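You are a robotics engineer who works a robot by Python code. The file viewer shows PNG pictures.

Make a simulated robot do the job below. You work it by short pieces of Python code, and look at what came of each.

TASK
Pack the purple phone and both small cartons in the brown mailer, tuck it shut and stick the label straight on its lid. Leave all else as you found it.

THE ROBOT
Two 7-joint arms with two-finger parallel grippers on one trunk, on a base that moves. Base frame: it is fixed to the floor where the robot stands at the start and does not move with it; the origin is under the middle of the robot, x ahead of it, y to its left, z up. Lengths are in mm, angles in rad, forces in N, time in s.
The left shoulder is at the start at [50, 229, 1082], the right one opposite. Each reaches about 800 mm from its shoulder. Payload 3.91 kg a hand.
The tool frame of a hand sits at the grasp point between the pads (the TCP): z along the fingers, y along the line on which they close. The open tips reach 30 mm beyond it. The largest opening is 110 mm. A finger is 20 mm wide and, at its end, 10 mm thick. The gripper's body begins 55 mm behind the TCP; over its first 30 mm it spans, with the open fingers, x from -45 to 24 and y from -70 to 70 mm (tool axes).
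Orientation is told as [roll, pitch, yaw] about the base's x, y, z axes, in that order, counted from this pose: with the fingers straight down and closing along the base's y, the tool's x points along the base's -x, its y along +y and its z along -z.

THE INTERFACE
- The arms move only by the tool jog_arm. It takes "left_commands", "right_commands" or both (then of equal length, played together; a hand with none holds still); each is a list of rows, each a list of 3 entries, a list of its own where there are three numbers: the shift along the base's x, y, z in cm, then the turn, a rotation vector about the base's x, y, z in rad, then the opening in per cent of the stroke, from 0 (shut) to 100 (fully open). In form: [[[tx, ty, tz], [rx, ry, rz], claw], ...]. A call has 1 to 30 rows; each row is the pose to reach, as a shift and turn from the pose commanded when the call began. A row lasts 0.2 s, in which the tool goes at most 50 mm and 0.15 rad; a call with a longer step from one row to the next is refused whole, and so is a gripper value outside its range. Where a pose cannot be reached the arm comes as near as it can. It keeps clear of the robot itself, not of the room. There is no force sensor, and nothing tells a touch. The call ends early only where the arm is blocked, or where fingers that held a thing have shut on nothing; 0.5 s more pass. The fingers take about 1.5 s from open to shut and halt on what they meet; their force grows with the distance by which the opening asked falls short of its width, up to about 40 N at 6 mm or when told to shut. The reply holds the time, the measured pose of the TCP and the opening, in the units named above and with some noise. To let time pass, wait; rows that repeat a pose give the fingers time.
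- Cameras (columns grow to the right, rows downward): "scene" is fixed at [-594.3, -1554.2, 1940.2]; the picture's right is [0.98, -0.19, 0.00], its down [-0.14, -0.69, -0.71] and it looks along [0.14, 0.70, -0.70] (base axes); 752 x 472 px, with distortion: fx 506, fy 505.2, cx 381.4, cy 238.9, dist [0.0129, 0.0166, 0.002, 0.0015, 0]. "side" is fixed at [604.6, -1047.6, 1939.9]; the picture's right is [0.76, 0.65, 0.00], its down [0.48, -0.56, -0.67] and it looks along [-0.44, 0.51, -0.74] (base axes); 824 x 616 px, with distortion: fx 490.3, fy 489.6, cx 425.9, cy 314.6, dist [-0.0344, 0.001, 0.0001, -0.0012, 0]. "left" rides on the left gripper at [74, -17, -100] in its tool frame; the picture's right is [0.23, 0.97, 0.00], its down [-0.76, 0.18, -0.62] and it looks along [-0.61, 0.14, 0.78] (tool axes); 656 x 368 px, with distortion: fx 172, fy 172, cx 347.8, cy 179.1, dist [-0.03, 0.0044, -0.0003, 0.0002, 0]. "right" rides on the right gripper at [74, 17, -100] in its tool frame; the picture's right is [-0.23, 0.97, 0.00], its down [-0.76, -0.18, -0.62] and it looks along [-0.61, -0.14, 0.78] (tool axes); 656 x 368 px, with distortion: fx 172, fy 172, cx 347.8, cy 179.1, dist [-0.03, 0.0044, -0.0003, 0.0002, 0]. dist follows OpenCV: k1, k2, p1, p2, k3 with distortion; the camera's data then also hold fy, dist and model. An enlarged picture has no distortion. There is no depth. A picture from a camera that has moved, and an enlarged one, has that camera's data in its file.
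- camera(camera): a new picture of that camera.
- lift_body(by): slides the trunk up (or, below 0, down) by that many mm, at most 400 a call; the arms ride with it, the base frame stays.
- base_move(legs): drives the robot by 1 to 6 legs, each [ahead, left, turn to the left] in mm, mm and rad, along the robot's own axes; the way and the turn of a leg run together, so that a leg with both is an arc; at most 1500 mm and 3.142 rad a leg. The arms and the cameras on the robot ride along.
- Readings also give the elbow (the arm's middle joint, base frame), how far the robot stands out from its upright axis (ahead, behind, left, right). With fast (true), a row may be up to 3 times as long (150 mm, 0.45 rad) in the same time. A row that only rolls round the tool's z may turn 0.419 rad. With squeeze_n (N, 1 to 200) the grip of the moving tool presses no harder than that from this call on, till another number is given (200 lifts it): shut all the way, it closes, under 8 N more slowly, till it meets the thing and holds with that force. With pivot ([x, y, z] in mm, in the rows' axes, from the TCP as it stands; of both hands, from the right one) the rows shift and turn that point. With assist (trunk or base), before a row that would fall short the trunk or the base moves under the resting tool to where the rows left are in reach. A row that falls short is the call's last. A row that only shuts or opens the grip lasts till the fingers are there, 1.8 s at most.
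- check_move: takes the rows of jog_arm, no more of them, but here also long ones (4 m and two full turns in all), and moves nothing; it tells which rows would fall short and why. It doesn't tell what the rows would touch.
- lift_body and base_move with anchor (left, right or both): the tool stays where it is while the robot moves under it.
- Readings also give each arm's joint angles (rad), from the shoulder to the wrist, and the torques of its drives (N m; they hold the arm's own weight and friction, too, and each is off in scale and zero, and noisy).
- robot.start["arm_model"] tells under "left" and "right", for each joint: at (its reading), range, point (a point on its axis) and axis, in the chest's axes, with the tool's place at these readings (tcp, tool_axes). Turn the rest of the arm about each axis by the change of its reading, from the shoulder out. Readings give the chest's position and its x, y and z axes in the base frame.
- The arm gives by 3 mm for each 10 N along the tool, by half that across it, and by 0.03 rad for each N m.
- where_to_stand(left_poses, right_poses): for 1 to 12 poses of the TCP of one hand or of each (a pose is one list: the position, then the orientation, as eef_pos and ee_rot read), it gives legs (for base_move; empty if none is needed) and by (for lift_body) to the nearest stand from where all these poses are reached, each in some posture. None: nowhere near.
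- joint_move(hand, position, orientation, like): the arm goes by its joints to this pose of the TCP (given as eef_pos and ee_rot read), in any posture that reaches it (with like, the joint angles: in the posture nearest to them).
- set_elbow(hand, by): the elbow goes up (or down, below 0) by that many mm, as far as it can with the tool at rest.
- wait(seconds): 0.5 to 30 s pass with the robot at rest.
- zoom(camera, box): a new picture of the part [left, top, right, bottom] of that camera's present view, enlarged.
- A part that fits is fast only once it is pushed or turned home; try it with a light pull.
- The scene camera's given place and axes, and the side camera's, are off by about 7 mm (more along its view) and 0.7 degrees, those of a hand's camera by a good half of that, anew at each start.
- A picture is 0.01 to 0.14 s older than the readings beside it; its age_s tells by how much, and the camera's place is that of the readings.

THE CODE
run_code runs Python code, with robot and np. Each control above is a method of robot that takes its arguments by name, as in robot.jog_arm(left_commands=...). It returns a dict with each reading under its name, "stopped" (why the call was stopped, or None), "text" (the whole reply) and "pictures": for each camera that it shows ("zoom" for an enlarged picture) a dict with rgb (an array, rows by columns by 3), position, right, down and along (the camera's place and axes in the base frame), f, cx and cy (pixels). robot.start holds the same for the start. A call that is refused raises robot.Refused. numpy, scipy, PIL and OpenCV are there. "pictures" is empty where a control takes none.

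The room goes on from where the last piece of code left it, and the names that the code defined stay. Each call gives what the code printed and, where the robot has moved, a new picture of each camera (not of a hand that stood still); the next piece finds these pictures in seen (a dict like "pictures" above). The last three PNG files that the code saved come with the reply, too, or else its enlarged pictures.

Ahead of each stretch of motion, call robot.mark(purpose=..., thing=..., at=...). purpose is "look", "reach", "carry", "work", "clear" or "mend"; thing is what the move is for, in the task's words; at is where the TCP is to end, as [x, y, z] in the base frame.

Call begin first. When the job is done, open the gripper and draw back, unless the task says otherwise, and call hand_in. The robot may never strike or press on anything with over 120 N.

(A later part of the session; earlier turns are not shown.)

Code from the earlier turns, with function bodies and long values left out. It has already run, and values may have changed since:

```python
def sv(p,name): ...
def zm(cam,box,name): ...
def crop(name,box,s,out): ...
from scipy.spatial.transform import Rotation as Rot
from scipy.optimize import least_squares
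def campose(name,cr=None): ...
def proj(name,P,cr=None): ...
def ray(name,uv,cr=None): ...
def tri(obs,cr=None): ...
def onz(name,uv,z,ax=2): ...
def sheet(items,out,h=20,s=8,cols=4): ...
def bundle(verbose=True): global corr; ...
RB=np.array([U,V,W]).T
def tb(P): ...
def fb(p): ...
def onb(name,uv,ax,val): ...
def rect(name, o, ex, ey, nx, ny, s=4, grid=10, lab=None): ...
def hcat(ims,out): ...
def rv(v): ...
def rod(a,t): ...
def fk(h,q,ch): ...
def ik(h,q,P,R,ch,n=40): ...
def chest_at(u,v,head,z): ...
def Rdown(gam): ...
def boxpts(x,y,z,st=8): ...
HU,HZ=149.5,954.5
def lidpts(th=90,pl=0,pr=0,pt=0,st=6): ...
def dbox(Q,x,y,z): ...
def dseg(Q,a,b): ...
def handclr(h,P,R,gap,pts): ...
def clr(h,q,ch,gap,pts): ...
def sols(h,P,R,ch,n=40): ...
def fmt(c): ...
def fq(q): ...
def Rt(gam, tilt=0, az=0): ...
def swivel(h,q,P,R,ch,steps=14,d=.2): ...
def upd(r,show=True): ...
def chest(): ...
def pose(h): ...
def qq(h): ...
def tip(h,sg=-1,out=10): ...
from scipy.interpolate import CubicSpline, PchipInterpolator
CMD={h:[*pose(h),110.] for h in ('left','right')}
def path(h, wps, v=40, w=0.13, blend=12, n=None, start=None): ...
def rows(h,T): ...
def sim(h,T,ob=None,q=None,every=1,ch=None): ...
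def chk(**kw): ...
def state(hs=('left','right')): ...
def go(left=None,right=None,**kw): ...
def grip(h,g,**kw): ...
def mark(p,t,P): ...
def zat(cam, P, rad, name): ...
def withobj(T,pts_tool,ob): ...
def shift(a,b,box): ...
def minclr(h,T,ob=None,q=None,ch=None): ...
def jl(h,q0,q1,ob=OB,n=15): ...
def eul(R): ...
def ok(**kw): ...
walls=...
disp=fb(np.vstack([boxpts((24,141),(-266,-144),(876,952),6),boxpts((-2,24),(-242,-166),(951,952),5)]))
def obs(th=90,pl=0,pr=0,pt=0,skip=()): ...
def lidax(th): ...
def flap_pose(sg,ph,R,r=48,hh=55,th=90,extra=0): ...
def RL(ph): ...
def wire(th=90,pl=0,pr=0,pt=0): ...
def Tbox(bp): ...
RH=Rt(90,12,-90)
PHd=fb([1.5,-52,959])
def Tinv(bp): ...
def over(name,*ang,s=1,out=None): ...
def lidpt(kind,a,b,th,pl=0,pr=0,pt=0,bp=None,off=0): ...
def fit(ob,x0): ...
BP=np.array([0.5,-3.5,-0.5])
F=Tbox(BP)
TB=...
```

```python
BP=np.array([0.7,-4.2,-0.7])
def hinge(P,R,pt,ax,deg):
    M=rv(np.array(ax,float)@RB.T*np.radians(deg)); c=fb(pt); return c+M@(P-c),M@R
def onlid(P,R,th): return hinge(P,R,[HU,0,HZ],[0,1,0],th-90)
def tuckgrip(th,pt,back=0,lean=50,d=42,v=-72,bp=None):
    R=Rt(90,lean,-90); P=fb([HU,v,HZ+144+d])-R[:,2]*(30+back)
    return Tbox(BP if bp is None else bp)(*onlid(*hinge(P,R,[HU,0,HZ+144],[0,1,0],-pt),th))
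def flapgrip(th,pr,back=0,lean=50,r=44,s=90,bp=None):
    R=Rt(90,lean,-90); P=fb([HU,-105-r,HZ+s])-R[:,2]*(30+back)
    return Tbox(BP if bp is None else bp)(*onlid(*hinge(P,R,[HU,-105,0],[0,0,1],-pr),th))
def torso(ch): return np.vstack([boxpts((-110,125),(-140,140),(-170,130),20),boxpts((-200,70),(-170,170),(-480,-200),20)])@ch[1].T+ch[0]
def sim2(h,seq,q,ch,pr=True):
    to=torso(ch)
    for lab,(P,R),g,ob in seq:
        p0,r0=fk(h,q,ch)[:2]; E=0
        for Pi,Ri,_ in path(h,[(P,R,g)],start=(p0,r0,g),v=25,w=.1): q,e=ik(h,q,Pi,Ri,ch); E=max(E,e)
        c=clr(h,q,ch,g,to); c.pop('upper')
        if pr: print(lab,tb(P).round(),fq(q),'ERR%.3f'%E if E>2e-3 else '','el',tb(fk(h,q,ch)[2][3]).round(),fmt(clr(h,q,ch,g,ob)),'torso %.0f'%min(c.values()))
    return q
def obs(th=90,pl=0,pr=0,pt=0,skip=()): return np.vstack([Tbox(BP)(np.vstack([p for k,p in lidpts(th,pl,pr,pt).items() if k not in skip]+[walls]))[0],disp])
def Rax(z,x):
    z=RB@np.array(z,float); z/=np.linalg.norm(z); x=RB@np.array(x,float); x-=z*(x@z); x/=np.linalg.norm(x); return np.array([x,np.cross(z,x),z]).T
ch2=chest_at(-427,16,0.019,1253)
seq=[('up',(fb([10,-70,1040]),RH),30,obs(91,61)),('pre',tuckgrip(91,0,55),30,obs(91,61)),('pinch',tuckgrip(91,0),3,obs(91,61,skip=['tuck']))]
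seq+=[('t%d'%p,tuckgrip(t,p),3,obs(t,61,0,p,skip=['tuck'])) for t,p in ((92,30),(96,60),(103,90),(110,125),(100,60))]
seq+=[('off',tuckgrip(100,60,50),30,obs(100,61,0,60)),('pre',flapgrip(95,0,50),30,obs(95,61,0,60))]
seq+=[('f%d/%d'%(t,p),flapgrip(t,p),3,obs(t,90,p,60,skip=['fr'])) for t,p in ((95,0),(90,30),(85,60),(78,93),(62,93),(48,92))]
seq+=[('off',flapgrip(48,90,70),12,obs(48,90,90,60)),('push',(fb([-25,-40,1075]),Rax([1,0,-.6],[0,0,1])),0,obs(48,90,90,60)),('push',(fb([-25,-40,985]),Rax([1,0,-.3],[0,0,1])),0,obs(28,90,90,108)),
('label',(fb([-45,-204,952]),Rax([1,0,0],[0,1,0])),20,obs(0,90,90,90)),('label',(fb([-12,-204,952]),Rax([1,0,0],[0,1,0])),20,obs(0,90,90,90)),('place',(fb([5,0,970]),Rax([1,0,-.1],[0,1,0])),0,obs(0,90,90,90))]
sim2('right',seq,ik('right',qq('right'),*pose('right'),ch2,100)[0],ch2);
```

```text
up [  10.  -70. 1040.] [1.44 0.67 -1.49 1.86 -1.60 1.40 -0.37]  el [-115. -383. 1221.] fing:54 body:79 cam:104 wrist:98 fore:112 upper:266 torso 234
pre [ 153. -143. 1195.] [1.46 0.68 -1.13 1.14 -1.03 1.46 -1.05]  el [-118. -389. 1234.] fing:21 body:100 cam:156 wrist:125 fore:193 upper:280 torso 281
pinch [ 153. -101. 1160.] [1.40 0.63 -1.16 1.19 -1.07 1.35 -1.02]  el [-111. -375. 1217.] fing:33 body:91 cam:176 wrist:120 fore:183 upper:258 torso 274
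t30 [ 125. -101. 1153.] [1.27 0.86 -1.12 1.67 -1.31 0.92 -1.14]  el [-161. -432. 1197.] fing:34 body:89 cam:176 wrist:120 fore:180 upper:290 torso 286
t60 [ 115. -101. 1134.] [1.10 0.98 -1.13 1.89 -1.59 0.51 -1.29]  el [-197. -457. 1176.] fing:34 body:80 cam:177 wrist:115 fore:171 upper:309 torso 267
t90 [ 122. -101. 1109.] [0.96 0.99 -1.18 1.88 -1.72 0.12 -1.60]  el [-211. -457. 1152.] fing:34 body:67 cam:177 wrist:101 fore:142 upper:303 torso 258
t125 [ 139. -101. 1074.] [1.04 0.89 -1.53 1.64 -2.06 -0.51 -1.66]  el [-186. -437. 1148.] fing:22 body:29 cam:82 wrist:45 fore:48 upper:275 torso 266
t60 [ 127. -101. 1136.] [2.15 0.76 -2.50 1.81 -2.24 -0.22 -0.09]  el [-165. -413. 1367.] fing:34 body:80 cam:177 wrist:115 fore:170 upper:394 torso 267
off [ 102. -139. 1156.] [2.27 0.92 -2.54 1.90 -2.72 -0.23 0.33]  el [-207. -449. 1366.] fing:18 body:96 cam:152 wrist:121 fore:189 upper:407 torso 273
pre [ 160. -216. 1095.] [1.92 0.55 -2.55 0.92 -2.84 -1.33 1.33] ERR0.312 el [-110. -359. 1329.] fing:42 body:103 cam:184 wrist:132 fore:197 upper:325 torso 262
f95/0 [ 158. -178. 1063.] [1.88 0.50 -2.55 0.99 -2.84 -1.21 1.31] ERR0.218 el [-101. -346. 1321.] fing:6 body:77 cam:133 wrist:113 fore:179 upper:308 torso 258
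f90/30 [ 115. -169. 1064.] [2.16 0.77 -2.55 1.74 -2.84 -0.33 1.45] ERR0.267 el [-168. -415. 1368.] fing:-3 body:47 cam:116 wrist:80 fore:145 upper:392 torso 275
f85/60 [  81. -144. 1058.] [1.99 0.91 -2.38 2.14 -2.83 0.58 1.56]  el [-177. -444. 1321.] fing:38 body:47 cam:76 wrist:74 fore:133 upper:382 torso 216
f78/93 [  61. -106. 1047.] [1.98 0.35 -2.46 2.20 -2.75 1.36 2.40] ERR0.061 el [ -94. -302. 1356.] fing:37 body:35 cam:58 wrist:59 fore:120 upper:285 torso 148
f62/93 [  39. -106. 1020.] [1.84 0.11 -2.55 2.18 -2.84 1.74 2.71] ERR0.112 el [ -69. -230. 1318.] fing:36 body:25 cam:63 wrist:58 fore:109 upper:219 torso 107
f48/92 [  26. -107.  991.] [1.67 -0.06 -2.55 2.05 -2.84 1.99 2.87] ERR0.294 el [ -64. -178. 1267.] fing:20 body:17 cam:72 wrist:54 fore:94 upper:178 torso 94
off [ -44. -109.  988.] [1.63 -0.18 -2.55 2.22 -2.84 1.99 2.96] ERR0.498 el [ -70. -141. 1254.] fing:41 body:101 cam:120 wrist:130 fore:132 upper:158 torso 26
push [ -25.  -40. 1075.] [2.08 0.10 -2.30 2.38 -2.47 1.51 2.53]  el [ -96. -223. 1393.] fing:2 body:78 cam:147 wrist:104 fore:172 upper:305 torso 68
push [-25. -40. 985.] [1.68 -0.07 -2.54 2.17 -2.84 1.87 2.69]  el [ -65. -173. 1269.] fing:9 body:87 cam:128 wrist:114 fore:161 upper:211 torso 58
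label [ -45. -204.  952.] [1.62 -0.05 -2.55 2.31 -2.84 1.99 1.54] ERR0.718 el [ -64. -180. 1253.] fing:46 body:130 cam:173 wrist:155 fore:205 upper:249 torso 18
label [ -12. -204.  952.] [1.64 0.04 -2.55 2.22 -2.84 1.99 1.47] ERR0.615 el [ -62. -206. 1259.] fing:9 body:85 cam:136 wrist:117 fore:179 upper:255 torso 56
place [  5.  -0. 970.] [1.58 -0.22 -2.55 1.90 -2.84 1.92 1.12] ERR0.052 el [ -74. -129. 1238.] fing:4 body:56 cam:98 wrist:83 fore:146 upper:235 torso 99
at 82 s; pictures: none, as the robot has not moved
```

```python
def tuckgrip(th,pt,back=0,lean=62,d=44,v=-76,bp=None):
    R=Rt(-90,lean,-90); P=fb([HU,v,HZ+144+d])-R[:,2]*(30+back)
    return Tbox(BP if bp is None else bp)(*onlid(*hinge(P,R,[HU,0,HZ+144],[0,1,0],-pt),th))
def flapgrip(th,pr,back=0,lean=48,r=44,s=90,bp=None):
    R=Rt(-90,lean,-90); P=fb([HU,-105-r,HZ+s])-R[:,2]*(30+back)
    return Tbox(BP if bp is None else bp)(*onlid(*hinge(P,R,[HU,-105,0],[0,0,1],-pr),th))
for chx,lab in ((chest(),'here'),(ch2,'back')):
  for lean in (58,66):
    print(lab,lean)
    seq=[('up',(fb([5,-90,1060]),Rt(40,15,-90)),30,obs(91,61)),('mid',(fb([60,-160,1150]),Rt(-40,40,-90)),30,obs(91,61)),('pre',tuckgrip(91,0,55,lean),30,obs(91,61)),('pinch',tuckgrip(91,0,0,lean),3,obs(91,61,skip=['tuck']))]
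    seq+=[('t%d'%p,tuckgrip(t,p,0,lean),3,obs(t,61,0,p,skip=['tuck'])) for t,p in ((91,30),(92,60),(95,90),(100,125))]
    seq+=[('off',tuckgrip(97,110,50,lean),30,obs(97,61,0,60))]
    q=sim2('right',seq,ik('right',qq('right'),*pose('right'),chx,100)[0],chx)
seqB=[('pre',flapgrip(93,0,50),30,obs(93,61,0,60))]
seqB+=[('f%d/%d'%(t,p),flapgrip(t,p),3,obs(t,90,p,60,skip=['fr'])) for t,p in ((93,0),(90,30),(85,60),(78,95),(62,95),(48,92))]
seqB+=[('off',flapgrip(48,90,70),12,obs(48,90,90,60)),('push',(fb([-35,-40,1075]),Rax([1,0,-.6],[0,0,-1])),0,obs(48,90,90,60)),('push',(fb([-25,-40,985]),Rax([1,0,-.3],[0,0,-1])),0,obs(28,90,90,108)),
('label',(fb([-45,-204,952]),Rax([1,0,0],[0,-1,0])),20,obs(0,90,90,90)),('label',(fb([-12,-204,952]),Rax([1,0,0],[0,-1,0])),20,obs(0,90,90,90)),('place',(fb([5,0,970]),Rax([1,0,-.1],[0,-1,0])),0,obs(0,90,90,90))]
for q3 in (-1.2,-.8):
    print(q3); sim2('right',seqB,ik('right',[1.2,.7,q3,1.1,1.9,-1.3,-1],*flapgrip(93,0,50),ch2,100)[0],ch2)
```

```text
er:308 torso 177
here 66
up [   5.  -90. 1060.] [1.35 0.90 -1.38 2.41 -1.64 1.42 0.82]  el [ -31. -436. 1211.] fing:70 body:90 cam:52 wrist:104 fore:127 upper:253 torso 115
mid [  60. -160. 1150.] [1.36 1.31 -1.18 2.20 -1.07 1.20 1.56]  el [-137. -503. 1240.] fing:72 body:85 cam:147 wrist:135 fore:194 upper:308 torso 191
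pre [ 152. -160. 1177.] [1.28 1.19 -1.21 1.80 -0.64 1.07 1.98]  el [-105. -488. 1222.] fing:27 body:107 cam:122 wrist:132 fore:200 upper:291 torso 270
pinch [ 152. -109. 1155.] [1.27 1.09 -1.26 1.85 -0.72 0.93 2.04]  el [ -80. -473. 1211.] fing:34 body:79 cam:69 wrist:101 fore:154 upper:277 torso 259
t30 [ 124. -109. 1148.] [1.13 1.25 -1.20 2.11 -0.85 0.62 1.65]  el [-127. -496. 1211.] fing:34 body:77 cam:65 wrist:98 fore:151 upper:294 torso 216
t60 [ 106. -109. 1128.] [0.81 1.33 -1.06 2.25 -0.75 0.32 0.95]  el [-161. -505. 1197.] fing:34 body:70 cam:58 wrist:89 fore:143 upper:299 torso 199
t90 [ 105. -109. 1103.] [0.22 1.17 -0.59 2.20 -0.53 0.31 0.08]  el [-189. -490. 1129.] fing:35 body:57 cam:52 wrist:76 fore:116 upper:278 torso 196
t125 [ 123. -109. 1073.] [0.02 0.80 -0.35 1.98 -0.62 0.63 -0.52]  el [-212. -427. 1033.] fing:22 body:11 cam:47 wrist:44 fore:47 upper:229 torso 204
off [  91. -154. 1080.] [-0.20 1.00 -0.17 2.10 -0.48 0.61 -0.39]  el [-250. -470. 1083.] fing:37 body:54 cam:98 wrist:71 fore:85 upper:280 torso 200
back 58
up [   5.  -90. 1060.] [1.43 0.76 -1.43 1.91 -1.55 1.41 0.46]  el [-132. -406. 1222.] fing:70 body:90 cam:52 wrist:104 fore:127 upper:284 torso 237
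mid [  60. -160. 1150.] [1.45 0.98 -1.28 1.66 -1.08 1.32 1.38]  el [-179. -454. 1236.] fing:72 body:85 cam:147 wrist:135 fore:194 upper:337 torso 298
pre [ 152. -154. 1188.] [1.48 0.75 -1.28 1.13 -0.79 1.36 1.95]  el [-130. -406. 1238.] fing:25 body:106 cam:138 wrist:131 fore:199 upper:296 torso 289
pinch [ 153. -108. 1158.] [1.44 0.70 -1.31 1.19 -0.82 1.23 1.97]  el [-120. -391. 1225.] fing:35 body:88 cam:86 wrist:115 fore:170 upper:275 torso 281
t30 [ 122. -107. 1151.] [1.31 0.92 -1.26 1.63 -1.00 0.81 1.73]  el [-170. -443. 1207.] fing:35 body:88 cam:81 wrist:112 fore:167 upper:308 torso 294
t60 [ 103. -107. 1130.] [1.08 1.03 -1.17 1.85 -1.11 0.43 1.31]  el [-210. -466. 1177.] fing:35 body:81 cam:73 wrist:104 fore:158 upper:321 torso 275
t90 [ 102. -107. 1103.] [0.60 0.90 -0.76 1.84 -0.95 0.34 0.50]  el [-242. -444. 1093.] fing:36 body:69 cam:64 wrist:90 fore:120 upper:287 torso 252
t125 [ 120. -107. 1071.] [0.33 0.48 -0.33 1.56 -0.85 0.72 -0.39]  el [-261. -349.  997.] fing:23 body:21 cam:53 wrist:31 fore:34 upper:226 torso 175
off [  82. -149. 1078.] [0.22 0.72 -0.32 1.77 -0.82 0.61 -0.11]  el [-300. -411. 1026.] fing:40 body:49 cam:91 wrist:65 fore:78 upper:292 torso 219
back 66
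up [   5.  -90. 1060.] [1.43 0.76 -1.43 1.91 -1.55 1.41 0.46]  el [-132. -406. 1222.] fing:70 body:90 cam:52 wrist:104 fore:127 upper:284 torso 237
mid [  60. -160. 1150.] [1.45 0.98 -1.28 1.66 -1.08 1.32 1.38]  el [-179. -454. 1236.] fing:72 body:85 cam:147 wrist:135 fore:194 upper:337 torso 298
pre [ 152. -160. 1177.] [1.40 0.78 -1.24 1.12 -0.67 1.32 1.85]  el [-137. -411. 1219.] fing:27 body:107 cam:122 wrist:132 fore:200 upper:286 torso 290
pinch [ 152. -109. 1155.] [1.36 0.71 -1.27 1.18 -0.70 1.20 1.88]  el [-126. -396. 1208.] fing:34 body:79 cam:69 wrist:101 fore:154 upper:266 torso 282
t30 [ 124. -109. 1148.] [1.22 0.90 -1.18 1.55 -0.82 0.86 1.52]  el [-171. -439. 1188.] fing:34 body:77 cam:65 wrist:98 fore:151 upper:293 torso 296
t60 [ 106. -109. 1128.] [0.96 0.97 -1.02 1.73 -0.85 0.59 1.00]  el [-207. -455. 1152.] fing:34 body:70 cam:58 wrist:89 fore:143 upper:299 torso 284
t90 [ 105. -109. 1103.] [0.63 0.86 -0.74 1.71 -0.78 0.56 0.33]  el [-231. -435. 1090.] fing:35 body:57 cam:52 wrist:76 fore:116 upper:272 torso 262
t125 [ 123. -109. 1073.] [0.46 0.57 -0.46 1.47 -0.74 0.83 -0.42]  el [-236. -370. 1023.] fing:22 body:11 cam:47 wrist:44 fore:47 upper:218 torso 206
off [  91. -154. 1080.] [0.37 0.78 -0.44 1.64 -0.68 0.77 -0.17]  el [-271. -423. 1049.] fing:37 body:54 cam:98 wrist:71 fore:85 upper:280 torso 241
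-1.2
pre [ 155. -215. 1098.] [1.28 0.74 -1.09 1.02 2.06 -1.52 -1.28]  el [-135. -403. 1194.] fing:24 body:103 cam:160 wrist:128 fore:196 upper:262 torso 284
f93/0 [ 154. -177. 1064.] [1.22 0.70 -1.11 1.07 2.04 -1.41 -1.26]  el [-132. -393. 1177.] fing:37 body:89 cam:114 wrist:121 fore:184 upper:243 torso 277
f90/30 [ 115. -168. 1065.] [1.13 1.02 -1.18 1.73 1.70 -0.84 -0.49]  el [-203. -463. 1183.] fing:37 body:64 cam:105 wrist:99 fore:156 upper:319 torso 292
f85/60 [  82. -143. 1059.] [1.03 1.03 -1.22 2.13 0.67 -0.89 0.74]  el [-214. -465. 1169.] fing:37 body:35 cam:97 wrist:71 fore:130 upper:318 torso 215
f78/95 [  61. -104. 1048.] [0.87 0.64 -1.23 2.19 0.01 -1.61 1.38]  el [-167. -379. 1091.] fing:36 body:22 cam:86 wrist:56 fore:117 upper:197 torso 143
f62/95 [  39. -104. 1021.] [0.74 0.67 -1.41 2.18 -0.49 -1.54 1.56]  el [-195. -386. 1067.] fing:36 body:22 cam:66 wrist:56 fore:117 upper:209 torso 106
f48/92 [  26. -107.  992.] [0.66 0.69 -1.55 2.04 -0.90 -1.48 1.75]  el [-215. -390. 1053.] fing:25 body:23 cam:63 wrist:56 fore:118 upper:220 torso 110
off [ -44. -109.  992.] [0.56 0.73 -1.64 2.19 -1.05 -1.59 1.69]  el [-241. -402. 1046.] fing:31 body:90 cam:133 wrist:119 fore:184 upper:244 torso 66
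push [ -35.  -40. 1075.] [0.74 0.39 -1.24 2.40 -0.17 -1.95 1.21]  el [-168. -308. 1040.] fing:3 body:86 cam:139 wrist:113 fore:148 upper:141 torso 58
push [-25. -40. 985.] [0.61 0.50 -1.51 2.17 -0.64 -1.64 1.48]  el [-208. -340. 1023.] fing:9 body:87 cam:135 wrist:114 fore:177 upper:181 torso 58
label [ -45. -204.  952.] [0.83 0.97 -2.04 2.13 -1.06 -1.61 0.53]  el [-234. -455. 1118.] fing:16 body:98 cam:140 wrist:123 fore:191 upper:298 torso 84
label [ -12. -204.  952.] [0.88 0.95 -2.00 2.07 -0.99 -1.53 0.55]  el [-224. -451. 1122.] fing:6 body:65 cam:109 wrist:90 fore:158 upper:291 torso 115
place [  5.  -0. 970.] [0.85 0.34 -1.81 1.90 -0.68 -1.72 0.18]  el [-149. -292. 1053.] fing:-0 body:52 cam:86 wrist:78 fore:135 upper:127 torso 104
-0.8
pre [ 155. -215. 1098.] [1.19 0.69 -0.88 1.02 1.91 -1.59 -1.25]  el [-134. -394. 1174.] fing:24 body:103 cam:160 wrist:128 fore:196 upper:241 torso 277
f93/0 [ 154. -177. 1064.] [1.13 0.65 -0.90 1.07 1.89 -1.49 -1.22]  el [-133. -383. 1155.] fing:37 body:89 cam:114 wrist:121 fore:184 upper:222 torso 268
f90/30 [ 115. -168. 1065.] [0.94 0.95 -0.91 1.73 1.59 -0.96 -0.47]  el [-206. -453. 1149.] fing:37 body:64 cam:105 wrist:99 fore:156 upper:296 torso 286
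f85/60 [  82. -143. 1059.] [0.80 0.97 -0.94 2.13 0.68 -0.98 0.61]  el [-224. -455. 1130.] fing:37 body:35 cam:97 wrist:71 fore:130 upper:297 torso 212
f78/95 [  61. -104. 1048.] [0.68 0.57 -1.02 2.19 -0.09 -1.61 1.19]  el [-192. -361. 1048.] fing:36 body:22 cam:86 wrist:56 fore:117 upper:186 torso 135
f62/95 [  39. -104. 1021.] [0.53 0.62 -1.18 2.18 -0.57 -1.45 1.40]  el [-230. -375. 1030.] fing:36 body:22 cam:66 wrist:56 fore:117 upper:218 torso 99
f48/92 [  26. -107.  992.] [0.44 0.66 -1.30 2.04 -0.99 -1.34 1.64]  el [-255. -385. 1023.] fing:25 body:23 cam:63 wrist:56 fore:118 upper:241 torso 107
off [ -44. -109.  992.] [0.33 0.72 -1.39 2.19 -1.13 -1.43 1.61]  el [-287. -401. 1022.] fing:31 body:90 cam:133 wrist:119 fore:184 upper:276 torso 65
push [ -35.  -40. 1075.] [0.54 0.31 -1.08 2.40 -0.32 -1.90 0.99]  el [-208. -286. 1000.] fing:3 body:86 cam:139 wrist:113 fore:156 upper:158 torso 56
push [-25. -40. 985.] [0.40 0.47 -1.31 2.17 -0.74 -1.51 1.33]  el [-255. -333.  992.] fing:9 body:87 cam:135 wrist:114 fore:182 upper:214 torso 55
label [ -45. -204.  952.] [0.54 1.02 -1.70 2.13 -1.15 -1.45 0.45]  el [-278. -464. 1097.] fing:16 body:98 cam:140 wrist:123 fore:191 upper:324 torso 84
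label [ -12. -204.  952.] [0.59 0.99 -1.66 2.07 -1.08 -1.39 0.46]  el [-266. -459. 1098.] fing:6 body:65 cam:109 wrist:90 fore:158 upper:314 torso 115
place [  5.  -0. 970.] [0.63 0.36 -1.58 1.90 -0.84 -1.57 0.03]  el [-195. -300. 1014.] fing:-0 body:52 cam:86 wrist:78 fore:146 upper:153 torso 97
at 82 s; pictures: none, as the robot has not moved
```

```python
UP=(fb([-5,-70,1045]),Rt(90,14,-90))
qu=ik('right',qq('right'),*UP,chest(),100)[0]
for a in np.linspace(0,1,8): qu=ik('right',qu,*UP,(chest()[0]*(1-a)+a*ch2[0],ch2[1]),100)[0]
print(fq(qu)); ch=ch2
for lean in (15,28):
    kw=dict(lean=lean,d=40,v=-55)
    pre=tuckgrip(91,0,50,**kw); q1=ik('right',[1.7,.7,-1.6,1.1,2.0,-1.7,-1],*pre,ch2,100)[0]
    r=jl('right',qu,q1,obs(91,61)); print('joint move',fq(q1),r[:4]); print(tb(r[4][::2]))
    seq=[('pre',pre,30,obs(91,61)),('pinch',tuckgrip(91,0,**kw),3,obs(91,61,skip=['tuck']))]
    seq+=[('t%d'%p,tuckgrip(t,p,**kw),3,obs(t,61,0,p,skip=['tuck'])) for t,p in ((92,30),(96,60),(103,90),(112,125))]
    seq+=[('off',tuckgrip(100,70,0,**kw),30,obs(100,61,0,60)),('off',tuckgrip(97,60,50,**kw),30,obs(97,61,0,60))]
    q=sim2('right',seq+seqB[:2],q1,ch2)
```

```text
[1.41 0.70 -1.46 1.93 -1.60 1.39 -0.34]
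joint move [1.84 0.36 -1.57 1.00 1.94 -1.63 -0.85] (np.float64(166.4814723409367), np.float64(0.0), np.float64(9.690062926470112), np.float64(757.5435693099639))
[[  -5.   -70.  1045. ]
 [   0.2   24.9 1117.9]
 [  65.1   72.3 1223. ]
 [ 171.5   54.  1298.7]
 [ 264.3   -9.1 1306.2]
 [ 293.3  -69.7 1258.8]
 [ 246.7  -92.1 1210.7]
 [ 153.8  -81.8 1215.7]]
pre [ 154.  -82. 1216.] [1.84 0.36 -1.57 1.00 1.94 -1.63 -0.85]  el [ -85. -298. 1331.] fing:22 body:96 cam:138 wrist:124 fore:187 upper:288 torso 236
pinch [ 153.  -69. 1167.] [1.76 0.37 -1.59 1.07 1.91 -1.54 -0.82]  el [ -80. -300. 1309.] fing:36 body:115 cam:148 wrist:144 fore:207 upper:298 torso 241
t30 [ 122.  -68. 1159.] [1.82 0.64 -1.68 1.74 1.44 -1.13 -0.44]  el [-116. -376. 1316.] fing:37 body:115 cam:148 wrist:144 fore:210 upper:343 torso 244
t60 [ 109.  -68. 1138.] [1.74 0.73 -1.79 2.07 0.68 -1.04 -0.00]  el [-128. -400. 1290.] fing:37 body:115 cam:146 wrist:144 fore:210 upper:334 torso 204
t90 [ 115.  -68. 1110.] [1.51 0.73 -1.86 2.10 -0.09 -1.14 0.25]  el [-125. -399. 1232.] fing:37 body:106 cam:134 wrist:138 fore:165 upper:286 torso 186
t125 [ 136.  -69. 1072.] [1.27 0.62 -1.94 1.81 -0.83 -1.25 0.51]  el [-120. -372. 1168.] fing:24 body:37 cam:62 wrist:39 fore:46 upper:221 torso 202
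off [ 115.  -68. 1131.] [1.68 0.73 -1.80 2.08 0.48 -1.05 0.06]  el [-127. -400. 1275.] fing:2 body:49 cam:96 wrist:78 fore:144 upper:322 torso 201
off [  73.  -81. 1168.] [1.82 0.81 -1.75 2.21 0.78 -1.11 -0.02]  el [-147. -419. 1306.] fing:22 body:96 cam:139 wrist:125 fore:192 upper:357 torso 178
pre [ 155. -215. 1098.] [1.53 0.78 -1.59 1.02 2.41 -1.37 -1.40]  el [-135. -412. 1242.] fing:24 body:103 cam:160 wrist:128 fore:196 upper:304 torso 291
f93/0 [ 154. -177. 1064.] [1.47 0.74 -1.60 1.07 2.39 -1.26 -1.38]  el [-128. -402. 1228.] fing:37 body:89 cam:114 wrist:121 fore:184 upper:285 torso 286
joint move [1.76 0.51 -1.49 1.09 2.04 -1.52 -0.90] (np.float64(169.2992554794496), np.float64(0.0), np.float64(4.092751264876481), np.float64(747.1004122433045))
[[  -5.   -70.  1045. ]
 [  -4.1   18.1 1117.5]
 [  58.6   58.9 1222.7]
 [ 163.9   34.  1297.3]
 [ 256.5  -33.2 1301.8]
 [ 286.3  -93.3 1250.8]
 [ 242.2 -111.5 1201.5]
 [ 153.5  -98.6 1209.1]]
pre [ 154.  -99. 1209.] [1.76 0.51 -1.49 1.09 2.04 -1.52 -0.90]  el [ -95. -340. 1307.] fing:18 body:88 cam:134 wrist:115 fore:182 upper:309 torso 257
pinch [ 153.  -75. 1165.] [1.69 0.49 -1.51 1.14 2.01 -1.42 -0.88]  el [ -89. -334. 1288.] fing:34 body:103 cam:134 wrist:132 fore:197 upper:301 torso 257
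t30 [ 123.  -75. 1157.] [1.71 0.76 -1.59 1.75 1.55 -0.96 -0.63]  el [-132. -406. 1286.] fing:34 body:104 cam:131 wrist:132 fore:197 upper:335 torso 260
t60 [ 111.  -75. 1137.] [1.58 0.88 -1.65 2.05 0.74 -0.76 -0.23]  el [-155. -433. 1254.] fing:35 body:104 cam:122 wrist:133 fore:198 upper:330 torso 222
t90 [ 117.  -75. 1110.] [1.24 0.88 -1.55 2.07 -0.11 -0.73 0.04]  el [-168. -435. 1184.] fing:35 body:103 cam:107 wrist:132 fore:159 upper:286 torso 205
t125 [ 139.  -75. 1073.] [0.86 0.76 -1.37 1.79 -1.15 -0.68 0.47]  el [-186. -408. 1100.] fing:22 body:37 cam:68 wrist:42 fore:45 upper:231 torso 210
off [ 117.  -75. 1130.] [1.48 0.88 -1.60 2.06 0.53 -0.75 -0.18]  el [-156. -434. 1234.] fing:2 body:39 cam:94 wrist:68 fore:135 upper:316 torso 220
off [  78.  -98. 1164.] [1.64 1.00 -1.61 2.18 0.86 -0.81 -0.29]  el [-183. -458. 1265.] fing:18 body:88 cam:135 wrist:116 fore:183 upper:357 torso 205
pre [ 155. -215. 1098.] [1.51 0.78 -1.55 1.02 2.38 -1.38 -1.39]  el [-135. -412. 1238.] fing:24 body:103 cam:160 wrist:128 fore:196 upper:300 torso 291
f93/0 [ 154. -177. 1064.] [1.45 0.74 -1.56 1.07 2.36 -1.27 -1.37]  el [-128. -402. 1224.] fing:37 body:89 cam:114 wrist:121 fore:184 upper:282 torso 286
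at 82 s; pictures: none, as the robot has not moved
```

```python
def tuckgrip(th,pt,back=0,lean=20,d=40,v=-55,bp=None):
    R=Rt(-90,lean,-90); P=fb([HU,v,HZ+144+d])-R[:,2]*(30+back)
    return Tbox(BP if bp is None else bp)(*onlid(*hinge(P,R,[HU,0,HZ+144],[0,1,0],-pt),th))
qu0=ik('right',qq('right'),*UP,chest(),100)[0]
PLh,RLh=pose('left'); lh=boxpts((-46,100),(-62,62),(-230,30),15)@RLh.T+PLh
for lab,qs in (('ride',qu0),('anchor',qu)):
  for tg in [tuckgrip(91,0,90)[0],fb([110,-100,1245]),fb([70,-100,1230]),fb([30,-100,1200])]:
    q1=ik('right',[1.7,.7,-1.5,1.1,2.0,-1.7,-1],tg,tuckgrip(91,0)[1],ch2,100)[0]
    r=jl('right',qs,q1,np.vstack([obs(91,61),lh]),25); print(lab,tb(tg),fq(q1),np.array(r[:4]))
```

```text
ride [ 154.2 -102.1 1251.2] [1.85 0.41 -1.47 0.96 1.96 -1.69 -0.89] [199.9   0.   27.4 846.3]
ride [ 110. -100. 1245.] [1.85 0.54 -1.46 1.26 1.98 -1.63 -0.73] [198.1   0.   15.9 803.1]
ride [  70. -100. 1230.] [1.83 0.65 -1.46 1.50 1.99 -1.58 -0.61] [198.3   0.   14.6 769.5]
ride [  30. -100. 1200.] [1.79 0.75 -1.47 1.73 1.96 -1.50 -0.51] [201.3   0.   20.1 735. ]
anchor [ 154.2 -102.1 1251.2] [1.85 0.41 -1.47 0.96 1.96 -1.69 -0.89] [169.2   0.   33.7 790.3]
anchor [ 110. -100. 1245.] [1.85 0.54 -1.46 1.26 1.98 -1.63 -0.73] [169.4   0.   26.4 757.2]
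anchor [  70. -100. 1230.] [1.83 0.65 -1.46 1.50 1.99 -1.58 -0.61] [181.    0.   20.8 731.5]
anchor [  30. -100. 1200.] [1.79 0.75 -1.47 1.73 1.96 -1.50 -0.51] [195.9   0.   14.1 703.2]
at 82 s; pictures: none, as the robot has not moved
```

```python
UP=(fb([5,-125,1110]),Rt(85,16,-90))
TR=path('right',[(PHd+[0,0,60],RH,30),(*UP,30)],blend=15,start=(PHd,RH,30))
if minclr('right',TR,obs(91,61))>8 and ok(right=TR):
    mark('clear','mailer front wall',UP[0]); grip('right',30); go(right=TR)
    mark('reach','mailer tuck flap',tuckgrip(91,0)[0])
    upd(robot.base_move(legs=[[-130,0,0]],anchor='both'),False); state()
    ch=chest(); print(tb(ch[0])); PJ,RJ=tuckgrip(91,0,90)
    q1=ik('right',[1.8,.5,-1.5,1.0,2.0,-1.7,-1],PJ,RJ,ch,100)[0]
    for o_ in (obs(91,61),lh):
        r=jl('right',qq('right'),q1,o_,25); print(fq(q1),np.array(r[:4]))
    print(tb(r[4][::3]))
    zat('side',fb([110,0,1020]),190,'s13'); over('s13',91.2,61.6)
```

```text
6 rows; min clear {'fing': (13, 0), 'body': (76, 0), 'cam': (109, 2), 'wrist': (105, 2), 'fore': (109, 0), 'upper': (203, 0)} ikerr 0.000 [1.50 1.05 -1.32 2.43 -1.41 1.44 -0.08]
check: every row is in reach
right t 82.4 tcp [  1.5 -52.3 958.9] err [-0.  -0.3 -0.1] rot err mrad [1.6 0.  0.8] gap 30.5 q [1.23 0.70 -1.65 2.28 -1.97 1.31 0.04] elbow [  -4.9 -393.  1171.3] tq [9.82, 1.51, 7.34, 2.01, 0.03, -0.43, -0.14] chest z 1253.3
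right t 84.1 tcp [   5.1 -124.6 1110.2] err [0.1 0.4 0.2] rot err mrad [1.  1.9 4.1] gap 30.5 q [1.50 1.05 -1.32 2.42 -1.40 1.44 -0.09] elbow [ -66.6 -466.3 1245.3] tq [9.13, 1.22, 7.31, 0.07, 0.18, -0.36, -0.13] chest z 1253.2
left t 87.4 tcp [ 149.4  176.1 1035.7] err [-0.3 -0.3 -0.6] rot err mrad [2.3 2.9 0.8] gap 0.3 q [1.28 0.64 -1.30 1.12 -1.09 1.24 1.90] elbow [-134.8  420.6 1179.7] tq [15.26, 0.74, 6.69, -0.33, 0.63, -0.42, -0.09] chest z 1251.0
right t 87.4 tcp [   4.7 -124.6 1109.8] err [-0.3  0.4 -0.2] rot err mrad [1.  1.9 4.1] gap 30.5 q [1.51 0.86 -1.36 1.93 -1.42 1.49 -0.39] elbow [-151.2 -432.8 1242.6] tq [12.02, 0.72, 8.95, 0.4, 0.21, -0.41, -0.11] chest z 1251.0
[-427.6   14.4 1251. ]
[1.86 0.40 -1.50 0.95 1.98 -1.68 -0.90] [176.5   0.   39.9 783.8]
[1.86 0.40 -1.50 0.95 1.98 -1.68 -0.90] [176.5   0.  172.2 783.8]
[[   3.8 -126.2 1110.2]
 [  13.9  -35.3 1178.7]
 [  62.8   11.7 1278. ]
 [ 146.7    4.  1360.5]
 [ 236.1  -43.1 1388.7]
 [ 293.4  -96.6 1357.3]
 [ 294.4 -125.9 1295.8]
 [ 240.1 -121.9 1249.3]
 [ 154.1 -102.1 1251.2]]
s13 (613, 824, 3) 1777.7 -422.2 99.1
at 87 s; pictures: scene, right, side, s13.png
```

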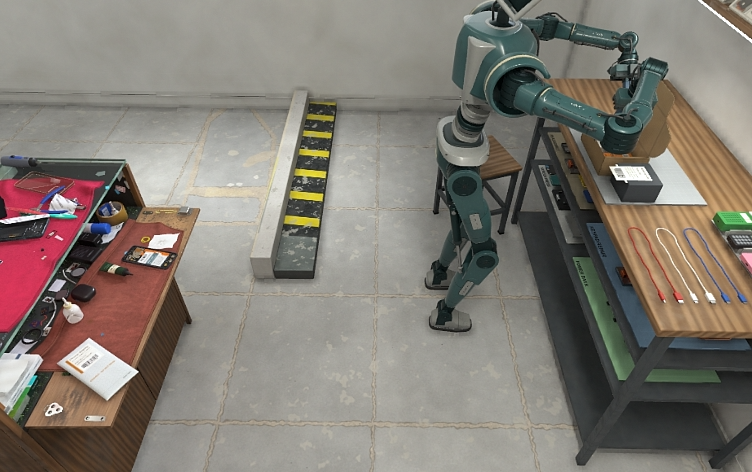

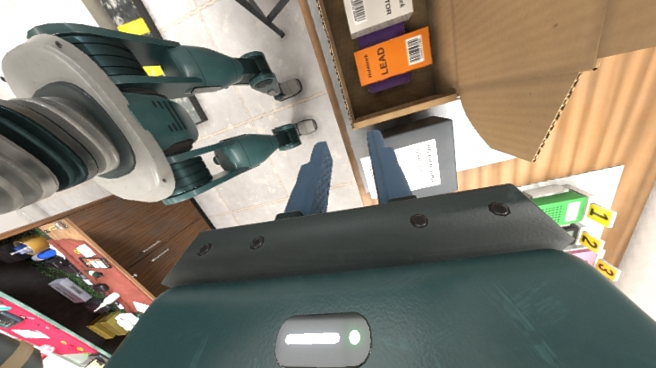

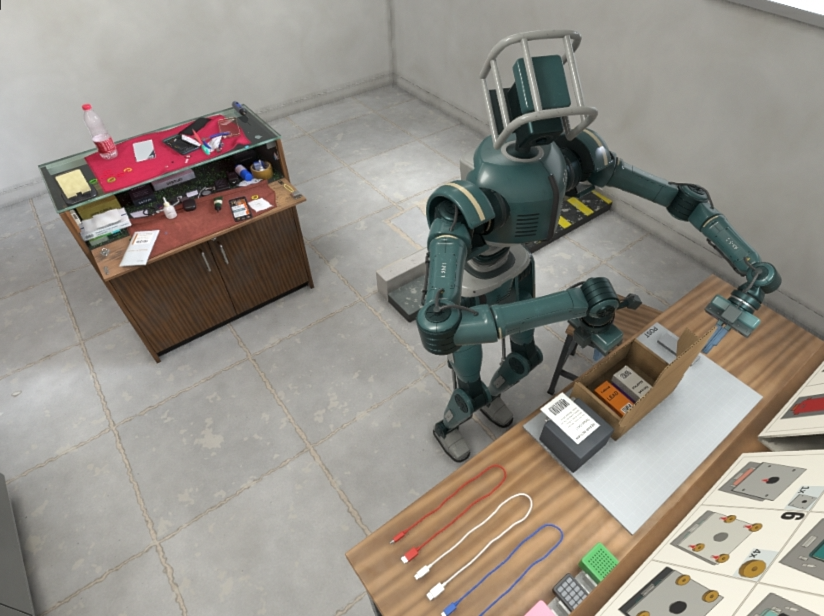

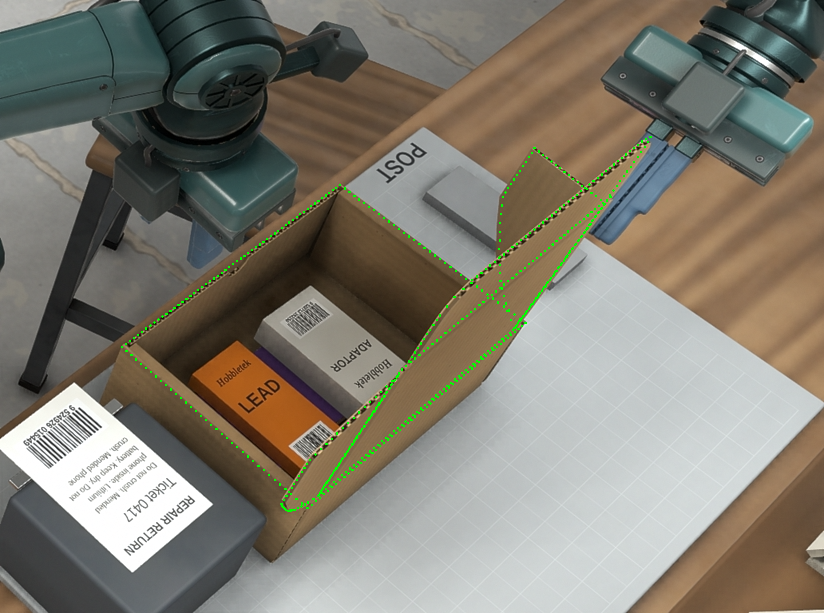

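```python
upd(robot.joint_move(hand='right',position=[float(a) for a in PJ],orientation=eul(RJ),like=[float(a) for a in q1]),False)
CMD['right']=[PJ,RJ,30.]; state(['right'])
if np.linalg.norm(pose('right')[0]-PJ)<5 and qq('right')[5]<0:
    T=path('right',[(*tuckgrip(91.2,0),24)],v=25)
    if ok(right=T): go(right=T)
zat('side',fb([130,-20,1060]),170,'s13'); over('s13',91.2,61.6); zat('right',tuckgrip(91,0,-25)[0],90,'r7'); over('r7',91.2,61.6)
seq=[('t%d'%p,tuckgrip(t,p),3,obs(t,61,0,p,skip=['tuck'])) for t,p in ((92,30),(95,60),(101,90),(110,128))]
sim2('right',seq,qq('right'),chest())
print(handclr('left',*pose('left'),0,obs(110,61,0,128)),handclr('left',*pose('left'),0,obs(100,61,0,128)))
```

```text
right t 93.1 tcp [ 154.6 -101.5 1250.9] err [ 0.4  0.6 -0.3] rot err mrad [3.  1.3 2.3] gap 30.5 q [1.90 0.40 -1.58 0.95 2.05 -1.65 -0.92] elbow [ -97.2 -311.4 1346.1] tq [16.5, 0.14, 7.33, -0.31, 0.32, -0.04, -0.13] chest z 1251.6
check: every row is in reach
right t 94.7 tcp [ 154.5  -72.  1166.3] err [ 0.7 -0.7 -0.3] rot err mrad [ 2.  -2.2  2.3] gap 24.6 q [1.75 0.41 -1.59 1.08 1.97 -1.48 -0.85] elbow [ -83.5 -313.5 1300.6] tq [16.71, 0.32, 8.29, 0.19, 0.28, 0.14, -0.05] chest z 1251.7
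s13 (613, 824, 3) 1895.8 -512.5 85.4
r7 (373, 656, 3) 258.7 324.7 232.5
t30 [ 122.  -71. 1159.] [1.81 0.69 -1.68 1.74 1.49 -1.05 -0.50]  el [-123. -389. 1309.] fing:36 body:111 cam:142 wrist:140 fore:205 upper:344 torso 250
t60 [ 106.  -71. 1137.] [1.70 0.79 -1.77 2.09 0.65 -0.94 -0.04]  el [-139. -416. 1278.] fing:36 body:111 cam:138 wrist:140 fore:206 upper:334 torso 206
t90 [ 110.  -71. 1109.] [1.42 0.80 -1.78 2.11 -0.18 -1.01 0.21]  el [-141. -416. 1213.] fing:37 body:102 cam:124 wrist:132 fore:158 upper:285 torso 187
t128 [ 134.  -71. 1069.] [1.15 0.67 -1.82 1.76 -1.05 -1.13 0.55]  el [-139. -386. 1142.] fing:22 body:26 cam:54 wrist:23 fore:28 upper:217 torso 207
{'fing': np.float64(25.37927643390794), 'body': np.float64(64.44988279497599), 'cam': np.float64(160.63000665525755), 'wrist': np.float64(95.75564823505692)} {'fing': np.float64(30.773422850405368), 'body': np.float64(67.38587528537327), 'cam': np.float64(160.98106867941536), 'wrist': np.float64(100.10351860881426)}
at 95 s; pictures: scene, right, side, s13.png, r7.png
```

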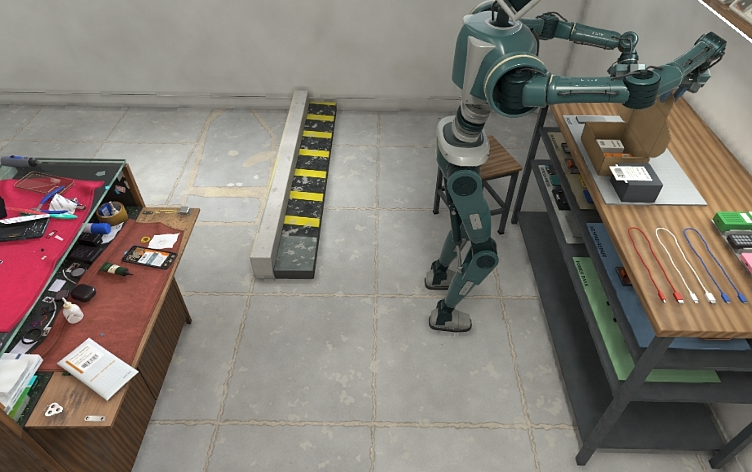

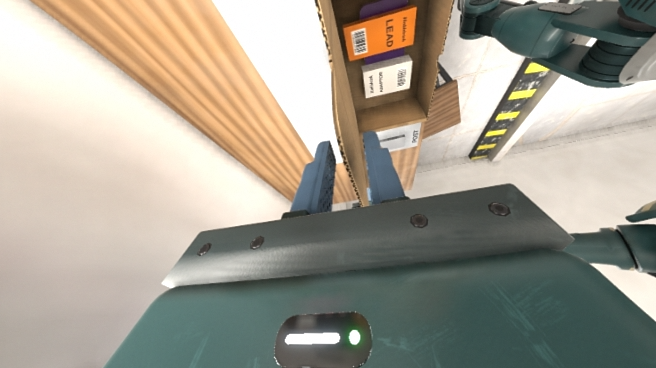

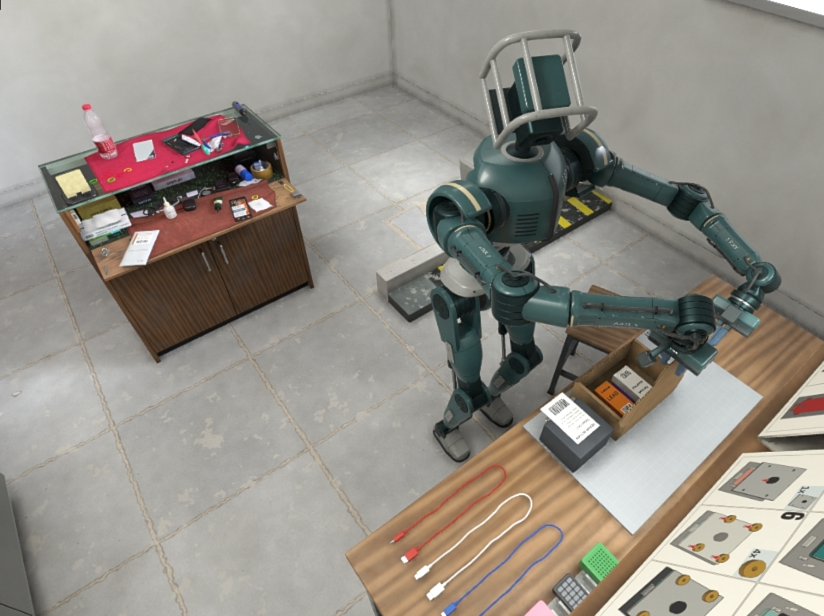

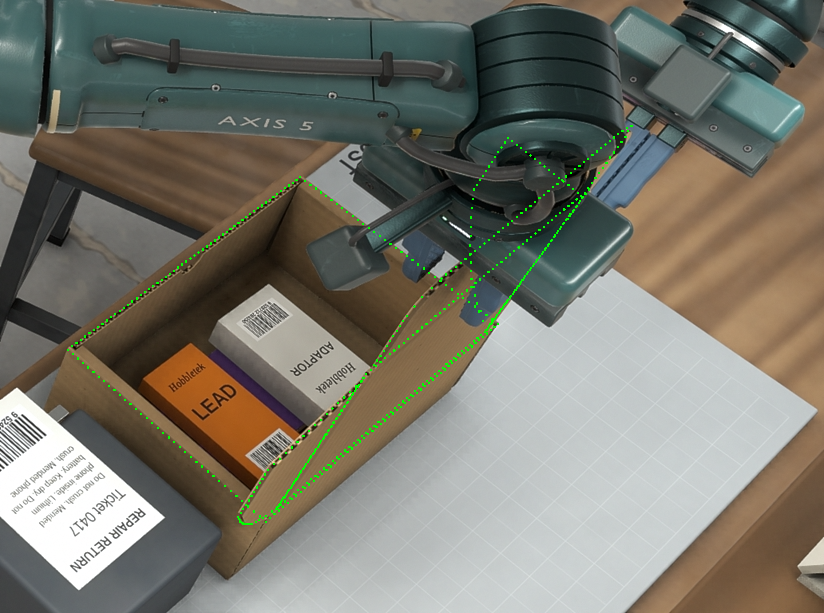

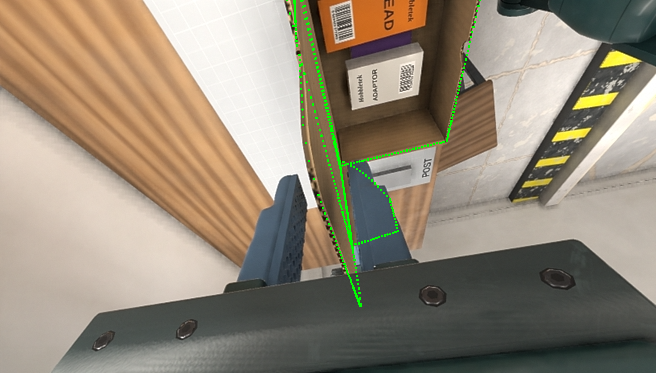

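```python
thf=PchipInterpolator([0,30,60,90,128],[91.2,92,95,101,110])
T=[(*tuckgrip(float(thf(p)),p),0) for p in (3,9,16,24,32,40,48,56,64,71,76,78)]
T2=[(*tuckgrip(float(thf(p)),p),0) for p in (82,89,97,105,113,120,125,128)]
if ok(right=T+T2):
    grip('right',0,squeeze_n=14)
    mark('work','mailer tuck flap',T2[-1][0]); go(right=T)
def look(*ang,c=(100,0,1020),hands=('left',)):
    zat('side',fb(c),180,'s13'); over('s13',*ang); zat('scene',fb(c),170,'c12'); over('c12',*ang)
    for h in hands: zat(h,fb(c),150,h[0]+'20'); over(h[0]+'20',*ang)
look(float(thf(78)),61,0,78)
```

```text
check: every row is in reach
right t 96.2 tcp [ 154.4  -71.9 1166.8] err [ 0.6 -0.5  0.2] rot err mrad [ 2.  -2.2  2.3] gap 2.2 q [1.75 0.41 -1.58 1.08 1.97 -1.49 -0.85] elbow [ -83.5 -313.5 1300.6] tq [17.06, 0.48, 8.21, -0.15, 0.34, 0.05, -0.11] chest z 1251.6
right t 99.1 tcp [ 103.4  -70.2 1123.1] err [-3.   0.6  2.4] rot err mrad [ 3.8 -2.3  5.1] gap 2.8 q [1.58 0.81 -1.81 2.15 0.14 -0.98 0.15] elbow [-142. -421. 1244.] tq [10.92, 0.59, 8.04, 0.14, -0.68, -0.47, -0.04] chest z 1247.5
s13 (613, 824, 3) 1887.6 -458.9 96.6
c12 (472, 752, 3) 2432.9 -804.7 802.2
l20 (373, 656, 3) 356.9 429.4 199.4
at 99 s; pictures: scene, right, side, s13.png, c12.png, l20.png
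```

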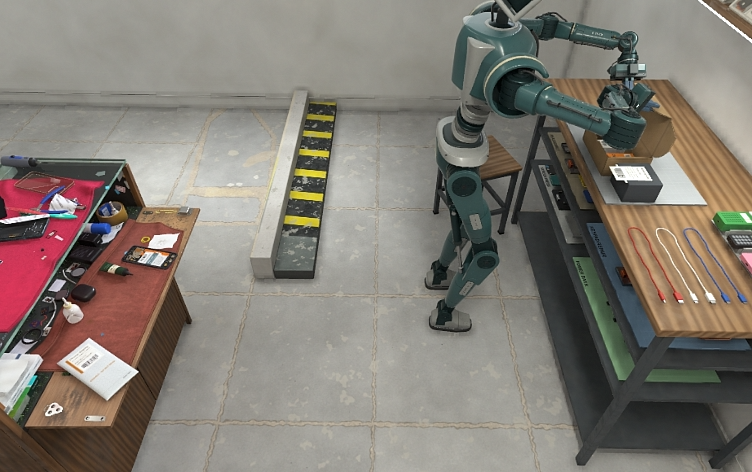

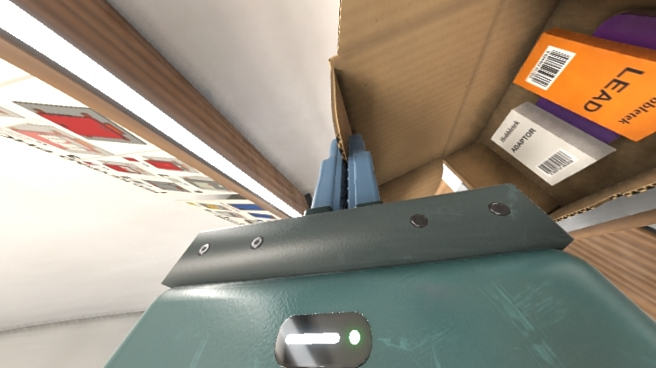

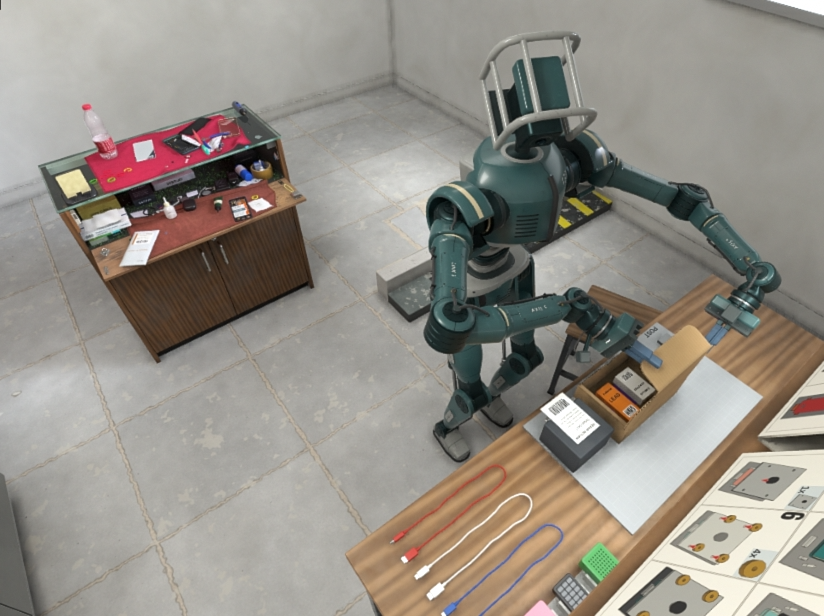

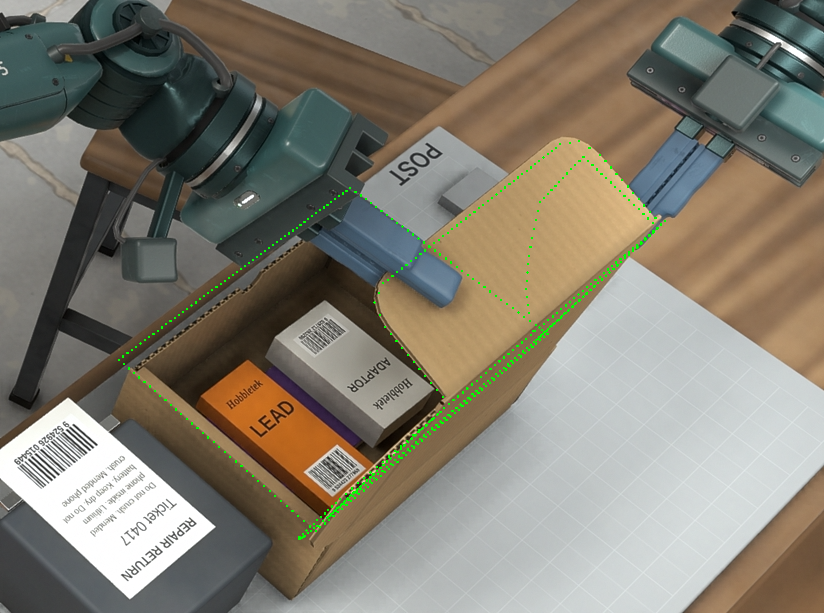

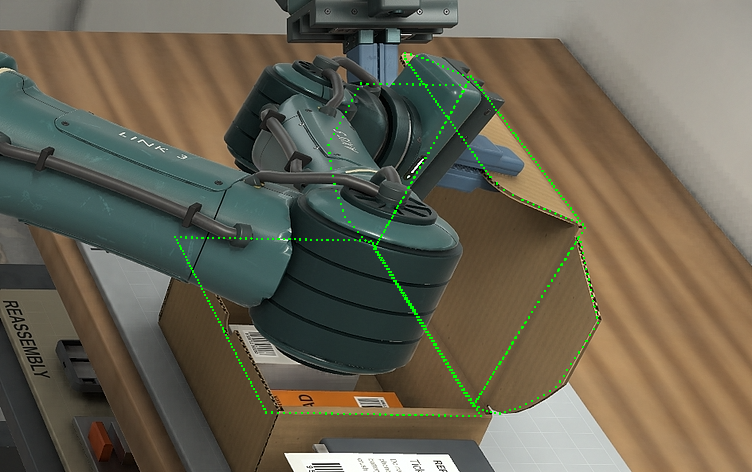

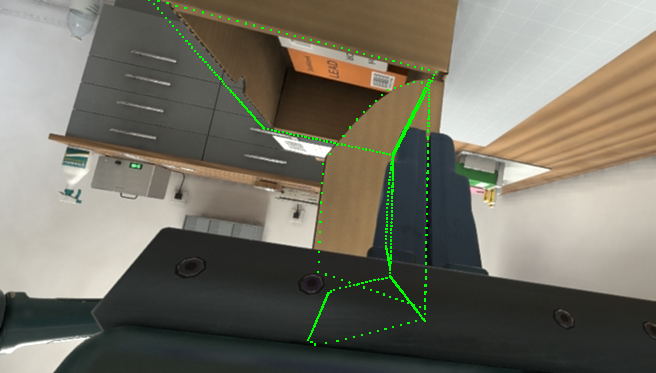

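```python
x=fit([('s13',(128,369),('box',0,-117)),('c12',(278,414),('box',0,-117)),('c12',(491,416),('box',151,-117)),('l20',(447,73),('box',151,117)),('s13',(443,404),('lid',145,-104)),('s13',(660,217),('lid',145,104)),('c12',(582,226),('lid',145,-104))],[*BP,96,61,0,75])
BP=x[:3]; th0=x[3]; p0=78-(float(thf(78))-th0)
Pn,Rn=tuckgrip(th0,p0); dP=CMD['right'][0]-Pn; dR=CMD['right'][1]@Rn.T; print(dP@RB,Rot.from_matrix(dR).as_rotvec()*57)
T2=[]
for a in (.06,.18,.32,.46,.6,.74,.87,.96,1):
    P,R=tuckgrip(th0+(109-th0)*a,p0+(126-p0)*a); T2.append((P+dP-[0,0,3.0*min(1,a*6)],dR@R,0))
minclr('right',T2[-2:],obs(109,61,0,126,skip=['tuck']))
if ok(right=T2): go(right=T2)
look(109,61,0,126)
```

```text
box [ 7.9 -5.1 -0.3] th,pl,pr,pt [94.4 61.   0.  75. ] res [-0.4 -0.3 -0.1 -0.8  1.4  0.2 -0.5  1.6  0.3 -0.6 -0.   0.2  0.1 -0.8]
[ 2.1  0.1 -1.1] [ 0.   0.  -0.4]
2 rows; min clear {'fing': (21, 1), 'body': (26, 1), 'cam': (53, 1), 'wrist': (24, 1), 'fore': (30, 1), 'upper': (216, 1)} ikerr 0.000 [1.17 0.67 -1.83 1.75 -1.02 -1.11 0.55]
check: every row is in reach
right t 101.3 tcp [ 139.8  -69.9 1071.3] err [-1.   1.1  4.7] rot err mrad [  2.5 -19.6   5.5] gap 2.8 q [1.18 0.66 -1.84 1.74 -1.04 -1.12 0.57] elbow [-129.9 -387.3 1148.9] tq [8.13, 1.32, 3.95, 1.05, 0.96, 0.18, -0.01] chest z 1251.1
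s13 (613, 824, 3) 1887.6 -458.9 96.6
c12 (472, 752, 3) 2432.9 -804.7 802.2
l20 (373, 656, 3) 356.9 429.4 199.4
at 101 s; pictures: scene, right, side, s13.png, c12.png, l20.png
```

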